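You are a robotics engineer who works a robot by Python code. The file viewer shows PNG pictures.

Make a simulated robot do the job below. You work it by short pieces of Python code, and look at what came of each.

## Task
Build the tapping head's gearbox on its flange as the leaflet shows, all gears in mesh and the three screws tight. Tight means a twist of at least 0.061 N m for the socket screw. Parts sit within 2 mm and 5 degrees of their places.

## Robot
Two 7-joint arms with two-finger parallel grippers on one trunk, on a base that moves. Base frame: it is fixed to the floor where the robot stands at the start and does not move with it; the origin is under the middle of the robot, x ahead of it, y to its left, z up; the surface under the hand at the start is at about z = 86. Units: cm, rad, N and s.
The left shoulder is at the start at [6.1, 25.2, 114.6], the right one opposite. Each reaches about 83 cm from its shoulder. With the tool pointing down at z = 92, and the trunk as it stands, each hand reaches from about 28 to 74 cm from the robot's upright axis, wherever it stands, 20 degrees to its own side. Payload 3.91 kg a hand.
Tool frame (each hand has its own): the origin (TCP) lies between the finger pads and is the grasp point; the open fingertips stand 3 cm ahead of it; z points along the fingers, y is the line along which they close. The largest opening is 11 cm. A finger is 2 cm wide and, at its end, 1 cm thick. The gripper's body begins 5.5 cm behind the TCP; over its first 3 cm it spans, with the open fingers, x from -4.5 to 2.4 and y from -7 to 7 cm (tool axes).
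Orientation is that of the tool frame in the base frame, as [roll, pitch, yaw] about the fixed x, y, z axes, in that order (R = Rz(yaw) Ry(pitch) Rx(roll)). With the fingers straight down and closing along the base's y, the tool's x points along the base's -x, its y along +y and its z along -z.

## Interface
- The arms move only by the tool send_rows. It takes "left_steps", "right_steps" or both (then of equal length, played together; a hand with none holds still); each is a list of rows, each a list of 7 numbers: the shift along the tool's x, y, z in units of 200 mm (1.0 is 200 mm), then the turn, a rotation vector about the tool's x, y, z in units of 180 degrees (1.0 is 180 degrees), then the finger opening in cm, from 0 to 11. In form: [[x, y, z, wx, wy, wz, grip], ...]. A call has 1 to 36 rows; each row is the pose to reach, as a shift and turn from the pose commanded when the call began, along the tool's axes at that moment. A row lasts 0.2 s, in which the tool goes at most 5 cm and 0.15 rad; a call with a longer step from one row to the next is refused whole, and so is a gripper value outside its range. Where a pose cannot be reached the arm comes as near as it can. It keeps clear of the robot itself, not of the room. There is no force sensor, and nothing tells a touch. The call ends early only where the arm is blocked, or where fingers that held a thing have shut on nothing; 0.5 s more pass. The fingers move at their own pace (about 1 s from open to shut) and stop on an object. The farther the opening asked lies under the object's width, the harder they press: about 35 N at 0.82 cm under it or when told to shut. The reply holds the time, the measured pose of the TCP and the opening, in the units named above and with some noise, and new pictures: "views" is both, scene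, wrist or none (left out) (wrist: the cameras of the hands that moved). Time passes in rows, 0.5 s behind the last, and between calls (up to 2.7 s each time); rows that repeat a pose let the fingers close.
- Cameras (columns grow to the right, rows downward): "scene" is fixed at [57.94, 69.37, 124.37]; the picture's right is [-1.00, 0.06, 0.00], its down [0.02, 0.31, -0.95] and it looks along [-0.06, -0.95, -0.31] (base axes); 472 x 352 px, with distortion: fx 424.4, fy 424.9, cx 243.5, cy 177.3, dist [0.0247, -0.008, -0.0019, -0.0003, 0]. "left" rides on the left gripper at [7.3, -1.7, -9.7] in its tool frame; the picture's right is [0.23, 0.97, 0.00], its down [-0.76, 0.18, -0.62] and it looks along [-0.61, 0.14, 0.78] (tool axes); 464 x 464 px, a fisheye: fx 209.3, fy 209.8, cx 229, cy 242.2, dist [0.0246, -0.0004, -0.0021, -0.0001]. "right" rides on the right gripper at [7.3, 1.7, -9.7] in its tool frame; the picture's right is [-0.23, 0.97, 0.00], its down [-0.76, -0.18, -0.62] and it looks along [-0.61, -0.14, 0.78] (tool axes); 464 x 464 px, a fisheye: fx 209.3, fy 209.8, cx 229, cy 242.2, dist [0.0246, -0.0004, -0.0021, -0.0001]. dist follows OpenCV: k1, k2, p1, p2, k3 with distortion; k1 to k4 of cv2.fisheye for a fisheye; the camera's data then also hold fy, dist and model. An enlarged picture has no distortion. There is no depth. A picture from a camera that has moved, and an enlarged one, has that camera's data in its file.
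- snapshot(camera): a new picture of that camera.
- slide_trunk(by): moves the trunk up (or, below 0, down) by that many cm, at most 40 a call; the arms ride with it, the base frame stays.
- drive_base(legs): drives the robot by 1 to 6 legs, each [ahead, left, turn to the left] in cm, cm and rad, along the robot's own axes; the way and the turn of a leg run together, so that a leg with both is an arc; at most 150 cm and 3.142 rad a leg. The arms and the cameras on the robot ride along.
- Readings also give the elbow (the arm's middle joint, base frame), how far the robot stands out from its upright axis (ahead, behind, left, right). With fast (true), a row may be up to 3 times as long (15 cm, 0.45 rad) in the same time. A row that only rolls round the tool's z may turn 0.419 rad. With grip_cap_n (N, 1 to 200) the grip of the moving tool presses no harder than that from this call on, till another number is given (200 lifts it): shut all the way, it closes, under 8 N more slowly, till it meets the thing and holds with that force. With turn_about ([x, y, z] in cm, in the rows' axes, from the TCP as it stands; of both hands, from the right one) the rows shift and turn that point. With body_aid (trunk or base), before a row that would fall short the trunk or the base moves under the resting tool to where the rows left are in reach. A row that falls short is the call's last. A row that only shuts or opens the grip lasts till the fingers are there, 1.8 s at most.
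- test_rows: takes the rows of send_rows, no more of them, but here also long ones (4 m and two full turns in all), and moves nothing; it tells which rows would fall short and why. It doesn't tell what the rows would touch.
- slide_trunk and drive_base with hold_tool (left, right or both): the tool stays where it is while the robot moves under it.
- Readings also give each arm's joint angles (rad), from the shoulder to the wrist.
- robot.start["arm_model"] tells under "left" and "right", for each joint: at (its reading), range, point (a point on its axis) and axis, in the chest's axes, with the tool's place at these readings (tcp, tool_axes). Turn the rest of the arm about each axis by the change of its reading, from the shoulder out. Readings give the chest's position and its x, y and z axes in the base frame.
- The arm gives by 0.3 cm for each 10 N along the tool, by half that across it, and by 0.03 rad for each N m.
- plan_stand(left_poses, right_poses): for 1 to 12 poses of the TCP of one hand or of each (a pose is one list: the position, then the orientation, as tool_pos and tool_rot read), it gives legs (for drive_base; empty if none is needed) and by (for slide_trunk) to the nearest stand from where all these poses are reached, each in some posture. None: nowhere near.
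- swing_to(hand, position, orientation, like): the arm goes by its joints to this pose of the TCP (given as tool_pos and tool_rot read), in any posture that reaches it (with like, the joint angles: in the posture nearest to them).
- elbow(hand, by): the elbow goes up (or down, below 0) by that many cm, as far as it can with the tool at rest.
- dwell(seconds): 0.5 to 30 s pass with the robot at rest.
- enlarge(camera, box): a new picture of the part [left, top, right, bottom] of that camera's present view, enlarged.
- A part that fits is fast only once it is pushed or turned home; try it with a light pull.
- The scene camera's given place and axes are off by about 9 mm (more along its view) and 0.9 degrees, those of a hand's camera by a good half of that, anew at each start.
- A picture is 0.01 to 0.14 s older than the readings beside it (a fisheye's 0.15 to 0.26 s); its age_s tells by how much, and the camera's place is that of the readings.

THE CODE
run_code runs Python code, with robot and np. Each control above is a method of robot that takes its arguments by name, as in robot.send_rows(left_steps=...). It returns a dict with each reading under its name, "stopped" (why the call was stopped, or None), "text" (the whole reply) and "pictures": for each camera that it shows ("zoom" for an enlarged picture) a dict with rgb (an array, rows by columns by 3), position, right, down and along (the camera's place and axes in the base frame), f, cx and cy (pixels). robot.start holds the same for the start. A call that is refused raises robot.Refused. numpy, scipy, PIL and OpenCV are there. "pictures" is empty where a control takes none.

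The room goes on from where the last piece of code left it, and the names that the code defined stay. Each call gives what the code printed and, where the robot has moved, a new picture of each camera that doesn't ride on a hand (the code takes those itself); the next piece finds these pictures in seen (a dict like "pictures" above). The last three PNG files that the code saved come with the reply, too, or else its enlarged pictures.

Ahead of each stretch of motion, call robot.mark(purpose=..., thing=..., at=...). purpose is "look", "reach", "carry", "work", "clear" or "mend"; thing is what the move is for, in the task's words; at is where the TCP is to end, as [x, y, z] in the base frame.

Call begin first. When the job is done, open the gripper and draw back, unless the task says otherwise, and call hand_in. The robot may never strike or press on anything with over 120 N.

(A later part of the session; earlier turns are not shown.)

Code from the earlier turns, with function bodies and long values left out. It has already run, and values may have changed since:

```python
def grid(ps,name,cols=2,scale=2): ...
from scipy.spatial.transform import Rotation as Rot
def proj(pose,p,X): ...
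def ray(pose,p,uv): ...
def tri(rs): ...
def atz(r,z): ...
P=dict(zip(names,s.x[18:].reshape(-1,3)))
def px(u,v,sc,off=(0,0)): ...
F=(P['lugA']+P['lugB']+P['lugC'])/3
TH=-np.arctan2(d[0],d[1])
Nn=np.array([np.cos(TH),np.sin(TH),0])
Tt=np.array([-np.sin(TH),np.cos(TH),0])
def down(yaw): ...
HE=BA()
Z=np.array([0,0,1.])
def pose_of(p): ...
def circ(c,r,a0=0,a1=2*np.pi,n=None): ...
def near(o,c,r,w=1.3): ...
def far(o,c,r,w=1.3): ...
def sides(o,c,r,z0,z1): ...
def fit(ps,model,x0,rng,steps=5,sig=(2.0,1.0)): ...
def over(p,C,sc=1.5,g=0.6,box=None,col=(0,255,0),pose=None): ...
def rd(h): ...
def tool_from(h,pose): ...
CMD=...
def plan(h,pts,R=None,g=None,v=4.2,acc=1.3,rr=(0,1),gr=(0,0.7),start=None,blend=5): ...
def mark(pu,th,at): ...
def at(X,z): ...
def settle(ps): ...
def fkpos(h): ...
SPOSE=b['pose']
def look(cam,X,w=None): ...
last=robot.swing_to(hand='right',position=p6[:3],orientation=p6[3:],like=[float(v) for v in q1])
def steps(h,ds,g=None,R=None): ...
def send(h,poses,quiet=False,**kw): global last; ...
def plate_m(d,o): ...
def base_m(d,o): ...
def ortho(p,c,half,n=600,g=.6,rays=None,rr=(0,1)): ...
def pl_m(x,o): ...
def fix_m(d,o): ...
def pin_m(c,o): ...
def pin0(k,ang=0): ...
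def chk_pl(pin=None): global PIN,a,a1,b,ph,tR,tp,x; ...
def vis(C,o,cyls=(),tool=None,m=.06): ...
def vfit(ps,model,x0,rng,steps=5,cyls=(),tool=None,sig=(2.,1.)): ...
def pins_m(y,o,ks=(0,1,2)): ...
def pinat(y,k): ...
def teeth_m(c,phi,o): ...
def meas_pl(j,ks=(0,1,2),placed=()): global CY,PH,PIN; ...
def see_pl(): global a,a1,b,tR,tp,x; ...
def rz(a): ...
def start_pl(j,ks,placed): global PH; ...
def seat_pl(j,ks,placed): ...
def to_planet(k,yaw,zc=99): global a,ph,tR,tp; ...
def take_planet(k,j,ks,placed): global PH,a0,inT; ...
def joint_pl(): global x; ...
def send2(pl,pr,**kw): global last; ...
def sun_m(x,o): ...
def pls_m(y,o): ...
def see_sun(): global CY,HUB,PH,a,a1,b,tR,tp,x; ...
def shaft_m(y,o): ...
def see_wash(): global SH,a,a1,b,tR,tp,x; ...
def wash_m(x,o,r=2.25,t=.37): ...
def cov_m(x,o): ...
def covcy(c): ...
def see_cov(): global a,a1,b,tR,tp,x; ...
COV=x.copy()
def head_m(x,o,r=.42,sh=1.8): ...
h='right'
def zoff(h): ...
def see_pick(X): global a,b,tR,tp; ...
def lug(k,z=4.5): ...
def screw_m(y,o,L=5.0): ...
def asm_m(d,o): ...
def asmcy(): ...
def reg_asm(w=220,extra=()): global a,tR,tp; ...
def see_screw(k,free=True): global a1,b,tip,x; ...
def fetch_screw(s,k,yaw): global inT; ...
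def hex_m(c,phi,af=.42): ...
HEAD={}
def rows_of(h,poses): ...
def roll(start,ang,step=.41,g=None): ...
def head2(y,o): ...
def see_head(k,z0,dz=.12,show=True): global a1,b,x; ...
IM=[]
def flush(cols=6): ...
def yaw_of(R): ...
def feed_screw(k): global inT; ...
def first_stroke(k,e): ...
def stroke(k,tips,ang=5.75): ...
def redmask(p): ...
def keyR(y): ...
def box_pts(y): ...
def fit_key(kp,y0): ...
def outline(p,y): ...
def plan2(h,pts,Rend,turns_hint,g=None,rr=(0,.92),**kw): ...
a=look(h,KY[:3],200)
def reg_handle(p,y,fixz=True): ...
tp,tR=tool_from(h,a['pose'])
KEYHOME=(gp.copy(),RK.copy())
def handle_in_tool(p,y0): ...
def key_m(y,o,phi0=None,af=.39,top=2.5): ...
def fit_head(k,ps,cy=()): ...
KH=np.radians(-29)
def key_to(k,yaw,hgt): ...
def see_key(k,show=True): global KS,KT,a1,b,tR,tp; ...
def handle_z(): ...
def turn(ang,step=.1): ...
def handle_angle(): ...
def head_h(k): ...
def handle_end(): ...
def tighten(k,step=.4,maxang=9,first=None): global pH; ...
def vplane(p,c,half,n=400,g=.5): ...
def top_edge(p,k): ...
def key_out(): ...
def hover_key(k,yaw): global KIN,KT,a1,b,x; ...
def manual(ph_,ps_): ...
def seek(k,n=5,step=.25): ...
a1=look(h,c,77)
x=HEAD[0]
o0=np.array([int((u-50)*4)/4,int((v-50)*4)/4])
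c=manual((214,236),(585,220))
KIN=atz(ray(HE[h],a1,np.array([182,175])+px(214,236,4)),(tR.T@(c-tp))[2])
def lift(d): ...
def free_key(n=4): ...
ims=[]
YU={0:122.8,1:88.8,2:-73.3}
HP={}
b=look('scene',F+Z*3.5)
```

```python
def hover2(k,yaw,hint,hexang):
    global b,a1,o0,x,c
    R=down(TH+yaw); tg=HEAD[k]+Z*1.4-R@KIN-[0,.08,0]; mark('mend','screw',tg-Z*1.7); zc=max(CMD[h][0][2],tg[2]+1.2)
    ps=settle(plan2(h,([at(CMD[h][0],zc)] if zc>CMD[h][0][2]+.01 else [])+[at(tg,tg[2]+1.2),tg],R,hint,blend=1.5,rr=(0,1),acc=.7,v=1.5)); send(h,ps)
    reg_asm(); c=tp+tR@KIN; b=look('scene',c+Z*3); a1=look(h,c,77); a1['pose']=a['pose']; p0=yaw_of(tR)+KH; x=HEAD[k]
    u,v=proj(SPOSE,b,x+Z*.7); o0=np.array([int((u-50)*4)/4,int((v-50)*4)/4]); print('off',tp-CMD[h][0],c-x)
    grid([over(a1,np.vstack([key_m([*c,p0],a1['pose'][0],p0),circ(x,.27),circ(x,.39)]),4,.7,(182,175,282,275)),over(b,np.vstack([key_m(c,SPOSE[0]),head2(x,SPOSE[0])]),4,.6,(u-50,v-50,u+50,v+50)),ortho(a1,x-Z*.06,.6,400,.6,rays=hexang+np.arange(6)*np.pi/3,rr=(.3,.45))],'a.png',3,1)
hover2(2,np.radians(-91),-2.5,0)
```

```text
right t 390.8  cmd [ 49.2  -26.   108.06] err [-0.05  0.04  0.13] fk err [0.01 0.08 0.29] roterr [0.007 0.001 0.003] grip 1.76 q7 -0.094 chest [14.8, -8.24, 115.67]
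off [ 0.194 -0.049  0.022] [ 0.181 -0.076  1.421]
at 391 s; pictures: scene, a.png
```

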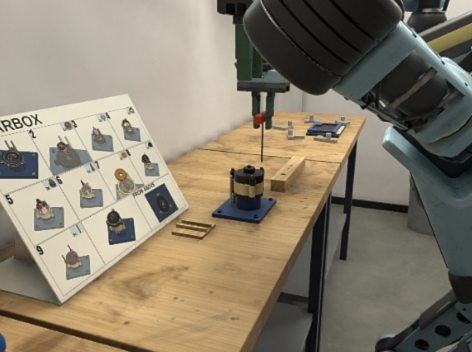

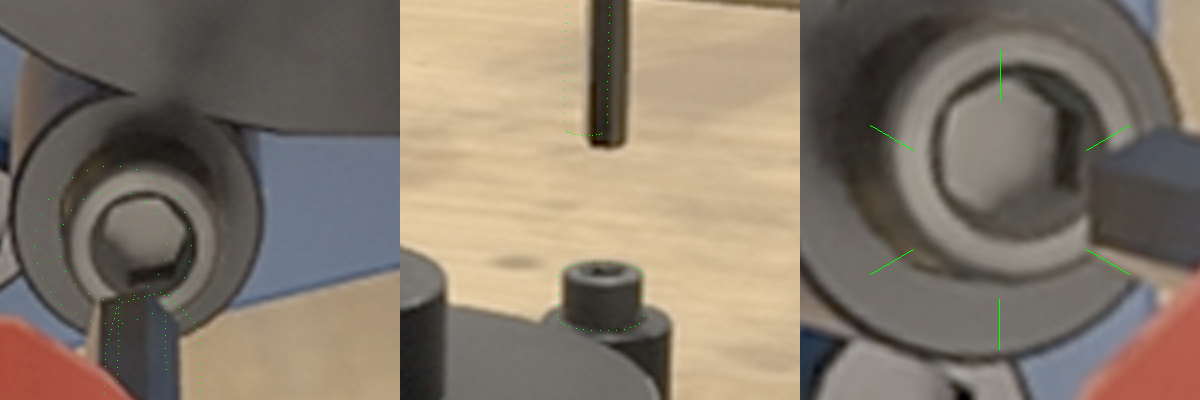

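```python
def rel_manual(k,hh,kh,hs,ks):
    global KIN,tp,tR
    H=HEAD[k]; q=atz(ray(a1['pose'],a1,np.array([182,175])+px(*hh,4)),H[2]); o,R=a1['pose']; a1['pose']=(o-(q-H),R); tp,tR=tool_from(h,a1['pose'])
    ds=(np.array(ks)-np.array(hs))/4; c=tri([ray(a1['pose'],a1,np.array([182,175])+px(*kh,4)),ray(SPOSE,b,proj(SPOSE,b,H)+ds)])
    KIN=atz(ray(HE[h],a1,np.array([182,175])+px(*kh,4)),(tR.T@(c-tp))[2]); print('tip-head',c-H,'hand only',tp+tR@KIN-H,'KIN',KIN); return c-H
def mouth_view(k):
    global a1,b
    H=HEAD[k]; a1=look(h,H,77); b=look('scene',H+Z*3); u,v=proj(SPOSE,b,H+Z*.3); uu,vv=proj(HE[h],a1,KIN)
    IM.extend([over(a1,None,3.6,.55,(uu-45,vv-55,uu+45,vv+35)),over(b,None,3.6,.6,(u-45,v-45,u+45,v+45))]); print('handle z',round(handle_z(),2),'fk',fkpos(h),'cmd',CMD[h][0])
e=rel_manual(2,(142,245),(133,331),(603,271),(606,141))
send(h,settle(plan(h,[CMD[h][0]-e*[.8,.8,1]+Z*.17],acc=.25,v=.35))); mouth_view(2); flush()
```

```text
tip-head [0.    0.063 1.348] hand only [-0.004  0.063  1.348] KIN [-0.023  0.028 10.962]
right t 392.3  cmd [ 49.2  -26.05 106.88] err [-0.1   0.18  0.17] fk err [-0.04  0.09  0.3 ] roterr [0.007 0.001 0.001] grip 1.76 q7 -0.086 chest [14.8, -8.24, 115.67]
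handle z 105.82 fk [ 49.151 -25.96  107.177] cmd [ 49.195 -26.049 106.88 ]
at 392 s; pictures: scene, a.png
```

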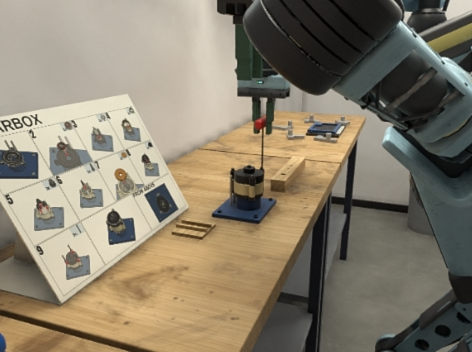

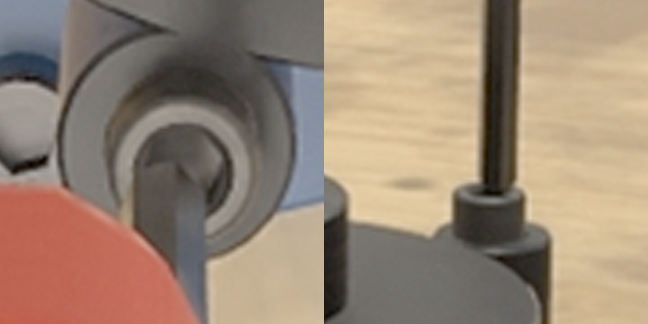

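```python
d=np.array([.11,0,0]); send(h,steps(h,[d,d-Z*.04,d-Z*.15,d-Z*.28,d-Z*.4,d-Z*.44]),quiet=True); mouth_view(2)
def seek(k,n=4,step=.15):
    for i in range(n):
        if handle_z()<105.56: return True
        turn(step,.06); print('handle z',round(handle_z(),2),handle_end()[0])
    return handle_z()<105.56
flush()
```

```text
handle z 105.63 fk [ 49.178 -25.933 106.952] cmd [ 49.305 -26.049 106.44 ]
at 394 s; pictures: scene, a.png
```

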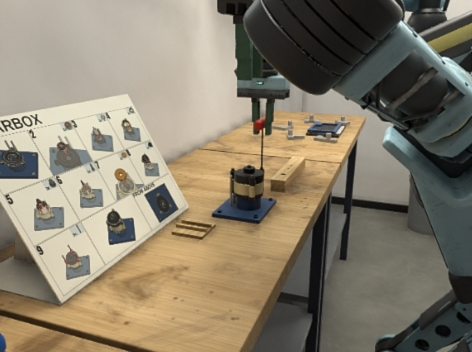

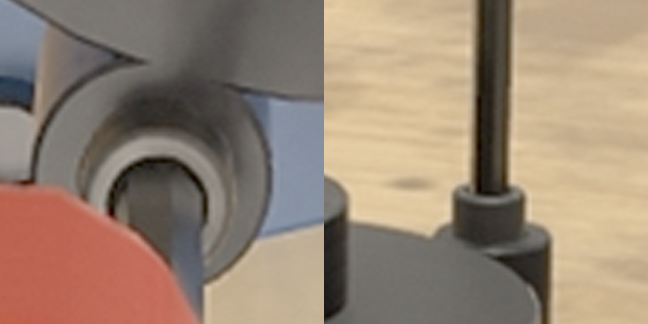

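```python
ok=seek(2,7); print(ok,np.degrees(yaw_of(CMD[h][1])))
def retighten(step=.15,n=10,dw=.16):
    w0=1.76
    for i in range(n):
        if last['right_joint angles'][6]+step>2.97: break
        turn(step,.2); print('   yaw',np.degrees(yaw_of(CMD[h][1])).round(1),'end',handle_end()[0].round(1),'handle z',round(handle_z(),2))
        if last['right_grip_width']-w0>=dw: break
if ok:
    send(h,steps(h,[-Z*.07,-Z*.14]),quiet=True); retighten()
mouth_view(2); flush()
```

```text
turned 0.15 t 394.6 lag [0.006 0.002 0.001] fk [ 49.258 -25.965 107.024] grip 1.76
handle z 105.67 [208.822 170.497]
turned 0.15 t 395.5 lag [ 0.003 -0.003  0.008] fk [ 49.219 -25.951 106.857] grip 1.76
handle z 105.67 [208.684 170.545]
turned 0.15 t 396.5 lag [0.003 0.002 0.007] fk [ 49.266 -25.968 106.706] grip 1.76
handle z 105.51 [208.815 170.527]
True -116.78310078088704
turned 0.15 t 398.0 lag [ 0.004 -0.003  0.001] fk [ 49.189 -25.938 106.632] grip 1.76
   yaw -125.4 end [209.  170.5] handle z 105.5
turned 0.15 t 398.6 lag [ 0.001 -0.004  0.014] fk [ 49.172 -25.919 106.691] grip 1.76
   yaw -134.0 end [208.8 170.5] handle z 105.5
turned 0.15 t 399.6 lag [ 0.004 -0.     0.015] fk [ 49.117 -25.964 106.868] grip 1.95
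   yaw -142.6 end [201.6 171.9] handle z 105.43
handle z 105.43 fk [ 49.117 -25.964 106.868] cmd [ 49.305 -26.049 106.3  ]
at 400 s; pictures: scene, a.png
```

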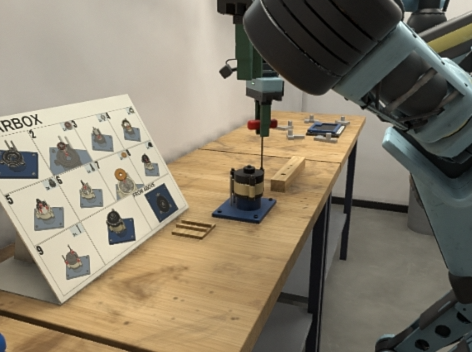

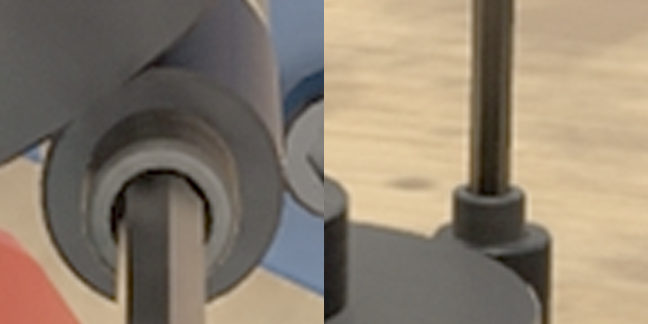

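```python
def extract(back):
    mark('clear','hex key',CMD[h][0]+Z*.8)
    p,R,g=CMD[h]; send(h,[(p,R@rz(-back),g),(p+Z*.25,R@rz(-back-.02),g),(p+Z*.5,R@rz(-back-.04),g),(p+Z*.7,R@rz(-back-.06),g),(p+Z*.8,R@rz(-back-.07),g)],quiet=True)
    hz=handle_z(); print('out?',round(hz,2),last['right_grip_width'],handle_end()[0]); assert hz>105.68
extract(.13)
hover2(1,np.radians(-146),0,np.radians(34))
```

```text
out? 106.17 1.76 [208.211 170.39 ]
right t 403.5  cmd [ 51.98 -19.74 108.16] err [-0.24 -0.08  0.16] fk err [-0.29  0.    0.32] roterr [0.005 0.001 0.004] grip 1.76 q7 0.871 chest [14.73, -8.33, 115.69]
off [-0.169 -0.125 -0.115] [-0.174 -0.153  1.285]
at 404 s; pictures: scene, a.png
```

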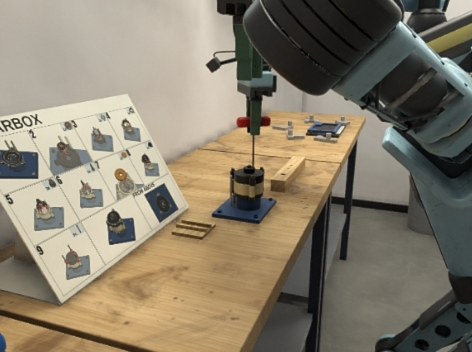

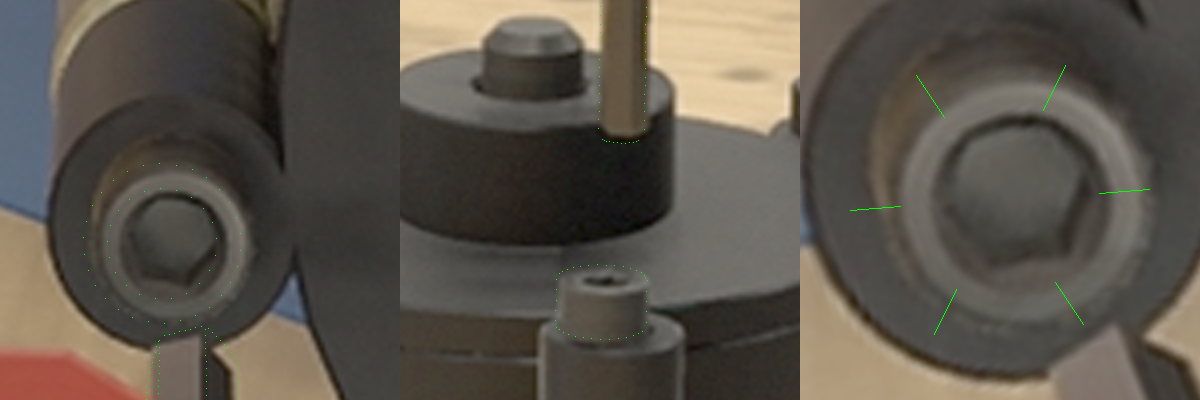

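```python
KHOLE=P['keyhole'].copy(); R=down(TH); tg=KHOLE+Z*1.1-R@KIN-[-.04,.2,.1]
mark('carry','hex key',tg-Z*3.9)
ps=settle(plan2(h,[at(CMD[h][0],111),at(tg,111),tg],R,-2.5,blend=5,rr=(0,.92),acc=.7,v=3.4)); print(len(ps)); send(h,ps)
def hole_view():
    global a1,b,tp,tR,o0,c
    a1=look(h,KHOLE+Z*.5,77); a1['pose']=pose_of(a1); b=look('scene',KHOLE+Z*3); tp,tR=tool_from(h,a1['pose']); c=tp+tR@KIN
    u,v=proj(SPOSE,b,KHOLE+Z*.5); o0=np.array([int((u-50)*4)/4,int((v-50)*4)/4]); print(c-KHOLE,fkpos(h)-CMD[h][0])
    grid([over(a1,np.vstack([circ(c,.22),circ(KHOLE,.29)]),4,.7,(182,175,282,275)),over(b,np.vstack([circ(KHOLE,.29)]),4,.7,(u-50,v-50,u+50,v+50))],'a.png',2,1)
hole_view()
```

```text
22
right t 408.0  cmd [ 34.63 -58.65 101.11] err [ 0.04 -0.02  0.19] fk err [ 0.08 -0.    0.13] roterr [ 0.002  0.003 -0.002] grip 1.76 q7 -2.419 chest [14.75, -8.32, 115.61]
[ 0.143 -0.04   1.106] [ 0.076 -0.004  0.134]
at 408 s; pictures: scene, a.png
```

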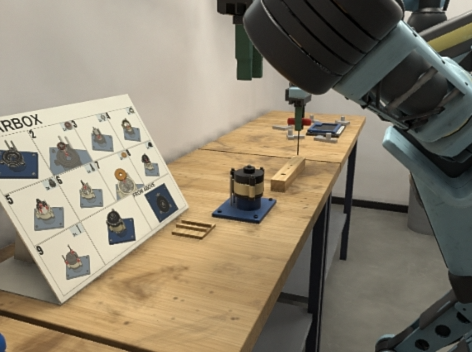

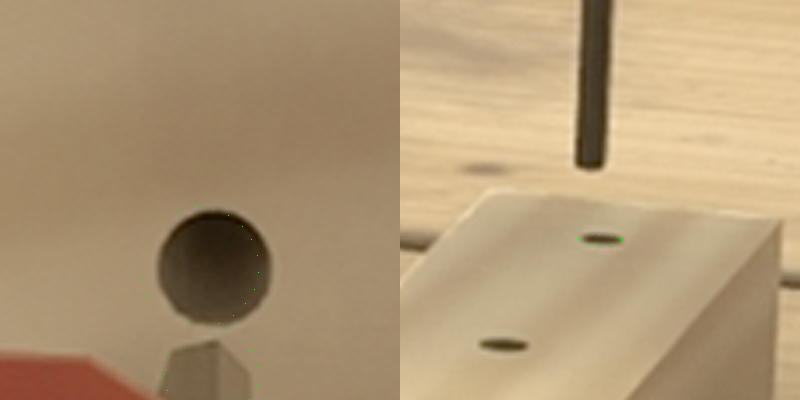

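```python
HEAD['hole']=KHOLE; e=rel_manual('hole',(214,267),(205,384),(602,238),(591,165))
send(h,settle(plan(h,[CMD[h][0]-e*[.9,.9,1]+Z*.15],acc=.25,v=.35))); mouth_view('hole'); flush()
```

```text
tip-head [ 0.164 -0.179  0.947] hand only [ 0.169 -0.18   0.947] KIN [-0.117 -0.021 11.122]
right t 409.4  cmd [ 34.48 -58.49 100.31] err [0.03 0.1  0.13] fk err [0.   0.03 0.09] roterr [ 0.002  0.003 -0.002] grip 1.76 q7 -2.412 chest [14.75, -8.32, 115.61]
handle z 99.48 fk [ 34.48  -58.455 100.4  ] cmd [ 34.478 -58.486 100.31 ]
at 409 s; pictures: scene, a.png
```

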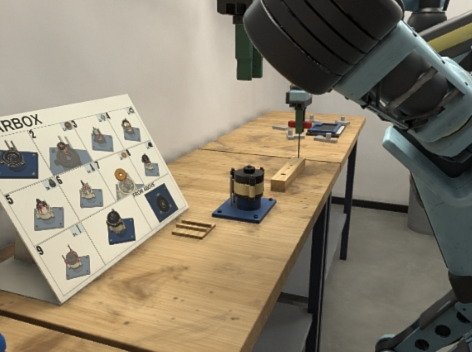

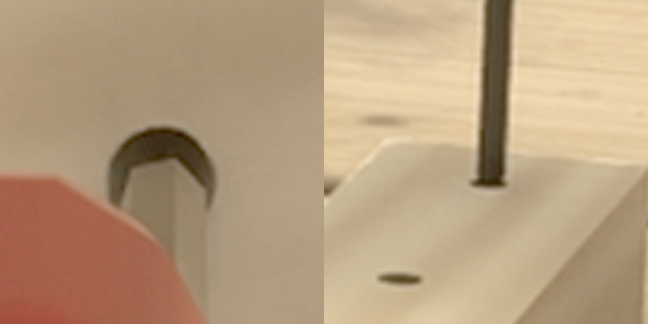

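```python
z0=handle_z(); send(h,steps(h,[-Z*.1,-Z*.22,-Z*.36,-Z*.5,-Z*.55]),quiet=True); z1=handle_z(); print(z0,z1,fkpos(h)-CMD[h][0]); mouth_view('hole')
if z0-z1>.38:
    send(h,settle(plan(h,[CMD[h][0]-Z*(z1-96.25)],acc=.3,v=.6))); z2=handle_z(); print(z2)
    if z2<96.6:
        back=at(CMD[h][0]-Nn*6,112); mark('clear','hex key',back)
        send(h,steps(h,[[0,0,0]],g=4.5),quiet=True,grip_cap_n=200)
        send(h,plan(h,[at(CMD[h][0],108),back],blend=3,acc=.9,v=3.5))
flush()
b=look('scene',F+Z*2.5); kb2=look('scene',KHOLE+Z*4)
grid([over(b,None,2.2,.6,(90,30,380,320)),over(kb2,None,2.2,.8,(90,30,380,320))],'b.png',2,1)
```

```text
99.4771881787662 99.01344819464609 [-0.009  0.025  0.1  ]
handle z 99.01 fk [ 34.469 -58.462  99.86 ] cmd [ 34.478 -58.486  99.76 ]
right t 412.4  cmd [ 34.48 -58.49  97.  ] err [0.09 0.11 0.37] fk err [0.13 0.08 0.35] roterr [-0.     0.001 -0.003] grip 1.76 q7 -2.412 chest [14.74, -8.32, 115.61]
96.42626272469114
right t 415.5  cmd [ 28.94 -56.17 112.  ] err [-0.03 -0.14  0.26] fk err [ 0.01 -0.08  0.18] roterr [-0.     0.001  0.006] grip 4.43 q7 -2.321 chest [14.76, -8.33, 115.56]
at 415 s; pictures: scene, a.png, b.png
```

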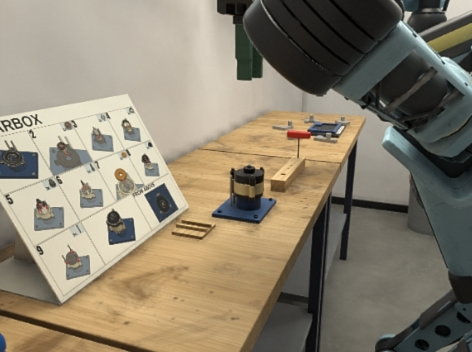

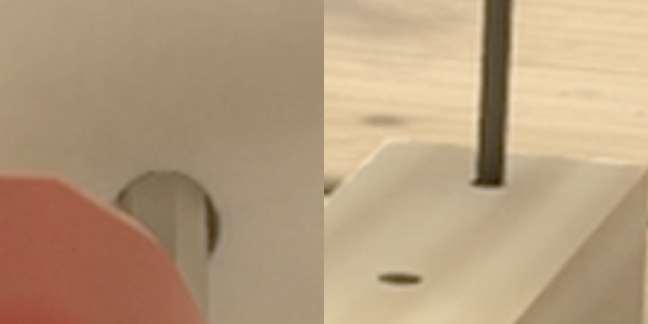

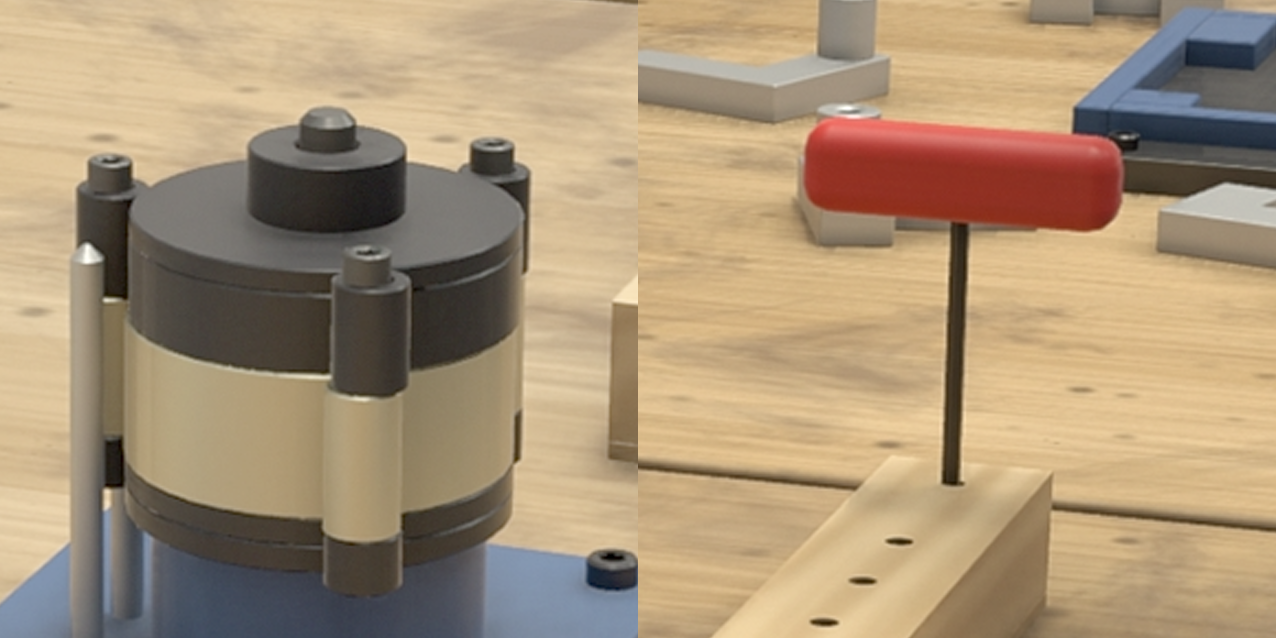

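```python
ps=[b]
for hh in('left','right'):
    p=look(hh,F+Z*1,77); o,R=pose_of(p); d,_=vfit([p],plate_m,[0,0,0],.2,7,asmcy()); p['pose']=(o-d,R); ps.append(p)
y,m0=vfit(ps,cov_m,COV,[.08,.08,.05,.02],3,covcy(COV)); print('cover',y[:3]-F,np.degrees(y[3]))
def ringside(y,o):
    c=F+[y[0],y[1],0]; return np.vstack([sides(o,c,3.41,.1,2.5)]+[sides(o,c+4*np.array([np.cos(TH+y[2]+k*2*np.pi/3),np.sin(TH+y[2]+k*2*np.pi/3),0]),.655,.1,2.5) for k in range(3)])
q,_=vfit(ps,ringside,[0,0,0],[.08,.08,.02],5,asmcy()); print('ring',q[:2],np.degrees(q[2]))
print('sun',fit(ps,lambda y,o:np.vstack([far(o,F+y,.35),sides(o,F+y,.495,-.5,-.18)]),[0,0,6.33],.08))
l1=look('right',80*Nn+25*Tt+Z*100,90); l2=look('left',76*Nn+25*Tt+Z*95,200)
grid([over(ps[1],m0(ps[1]),1.2,.6),over(l1,None,1.2,1),over(l2,None,1.2,1)],'a.png',3,1)
```

```text
cover [-0.043  0.076  4.521] 0.19746320973440826
ring [ 0.058 -0.123] -0.07435945170986444
sun [-0.036  0.244  6.408]
at 415 s; pictures: a.png
```

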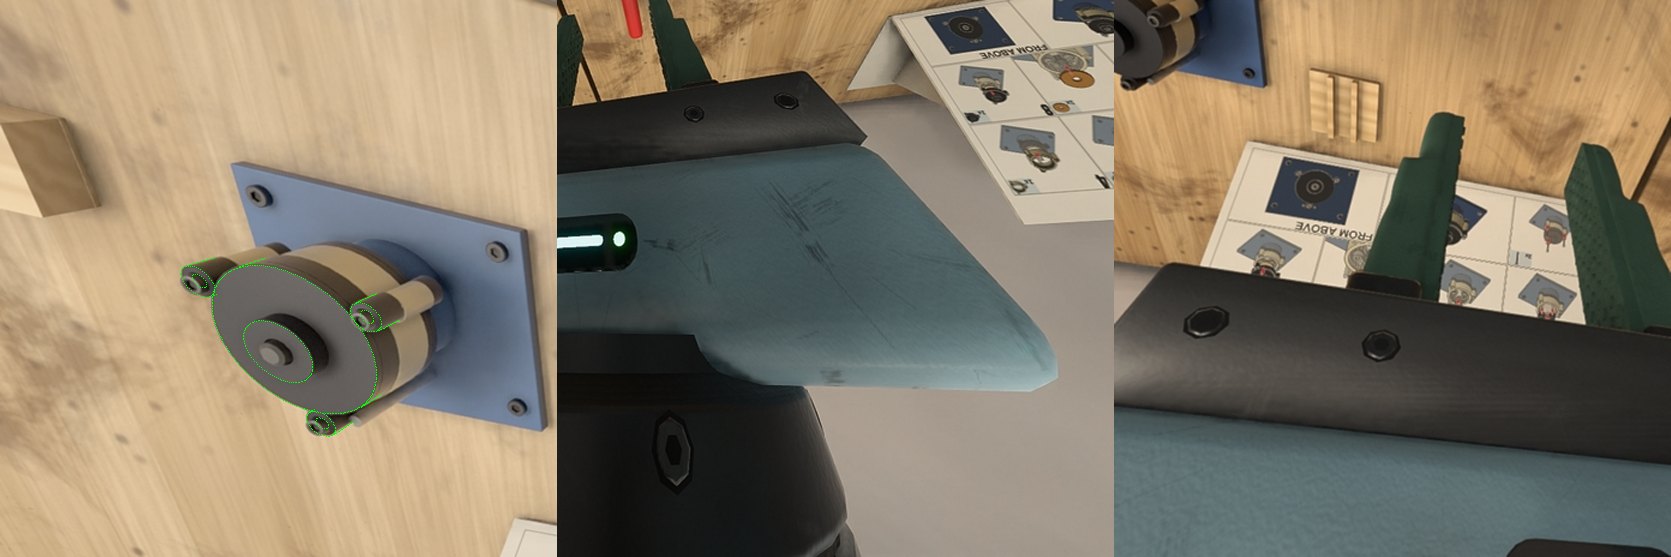

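```python
s=fit(ps[:2],lambda y,o:np.vstack([circ(F+y,.35),sides(o,F+y,.495,-.55,-.18),near(o,F+y-Z*.15,.495)]),[-.02,.05,6.35],.04,3,(1.,.7)); print('sun',s)
def ringedge(y,o): return np.vstack([near(o,F+[y[0],y[1],0.02],3.4,.8),near(o,F+[y[0],y[1],2.6],3.4,.8)]+([sides(o,F+[y[0],y[1],0],3.41,.1,2.5),sides(o,lug(1,0)+[y[0],y[1],0],.65,.1,2.5)] if o[1]>50 else []))
q=fit(ps,ringedge,[0,0],.05,5,(1.,.7)); print('ring',q)
ims=[]
for p in ps:
    o=pose_of(p)[0]; u,v=proj(pose_of(p),p,F+Z*3); ims.append(over(p,np.vstack([circ(F+s,.35),ringedge(q,o)]),2.2,.6,(u-115,v-115,u+115,v+115)))
grid(ims,'a.png',3,1)
```

```text
sun [-0.051  0.148  6.367]
ring [0.023 0.034]
at 415 s; pictures: a.png
```

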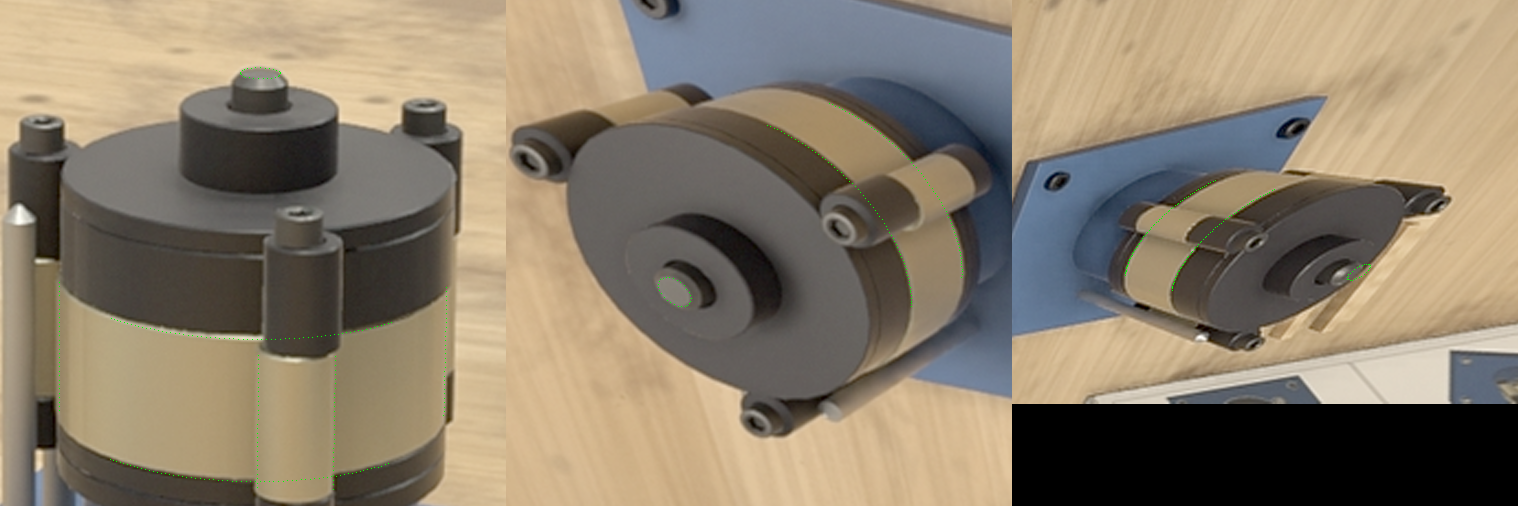

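Request:
hand_in()

```text
Handed in.
```

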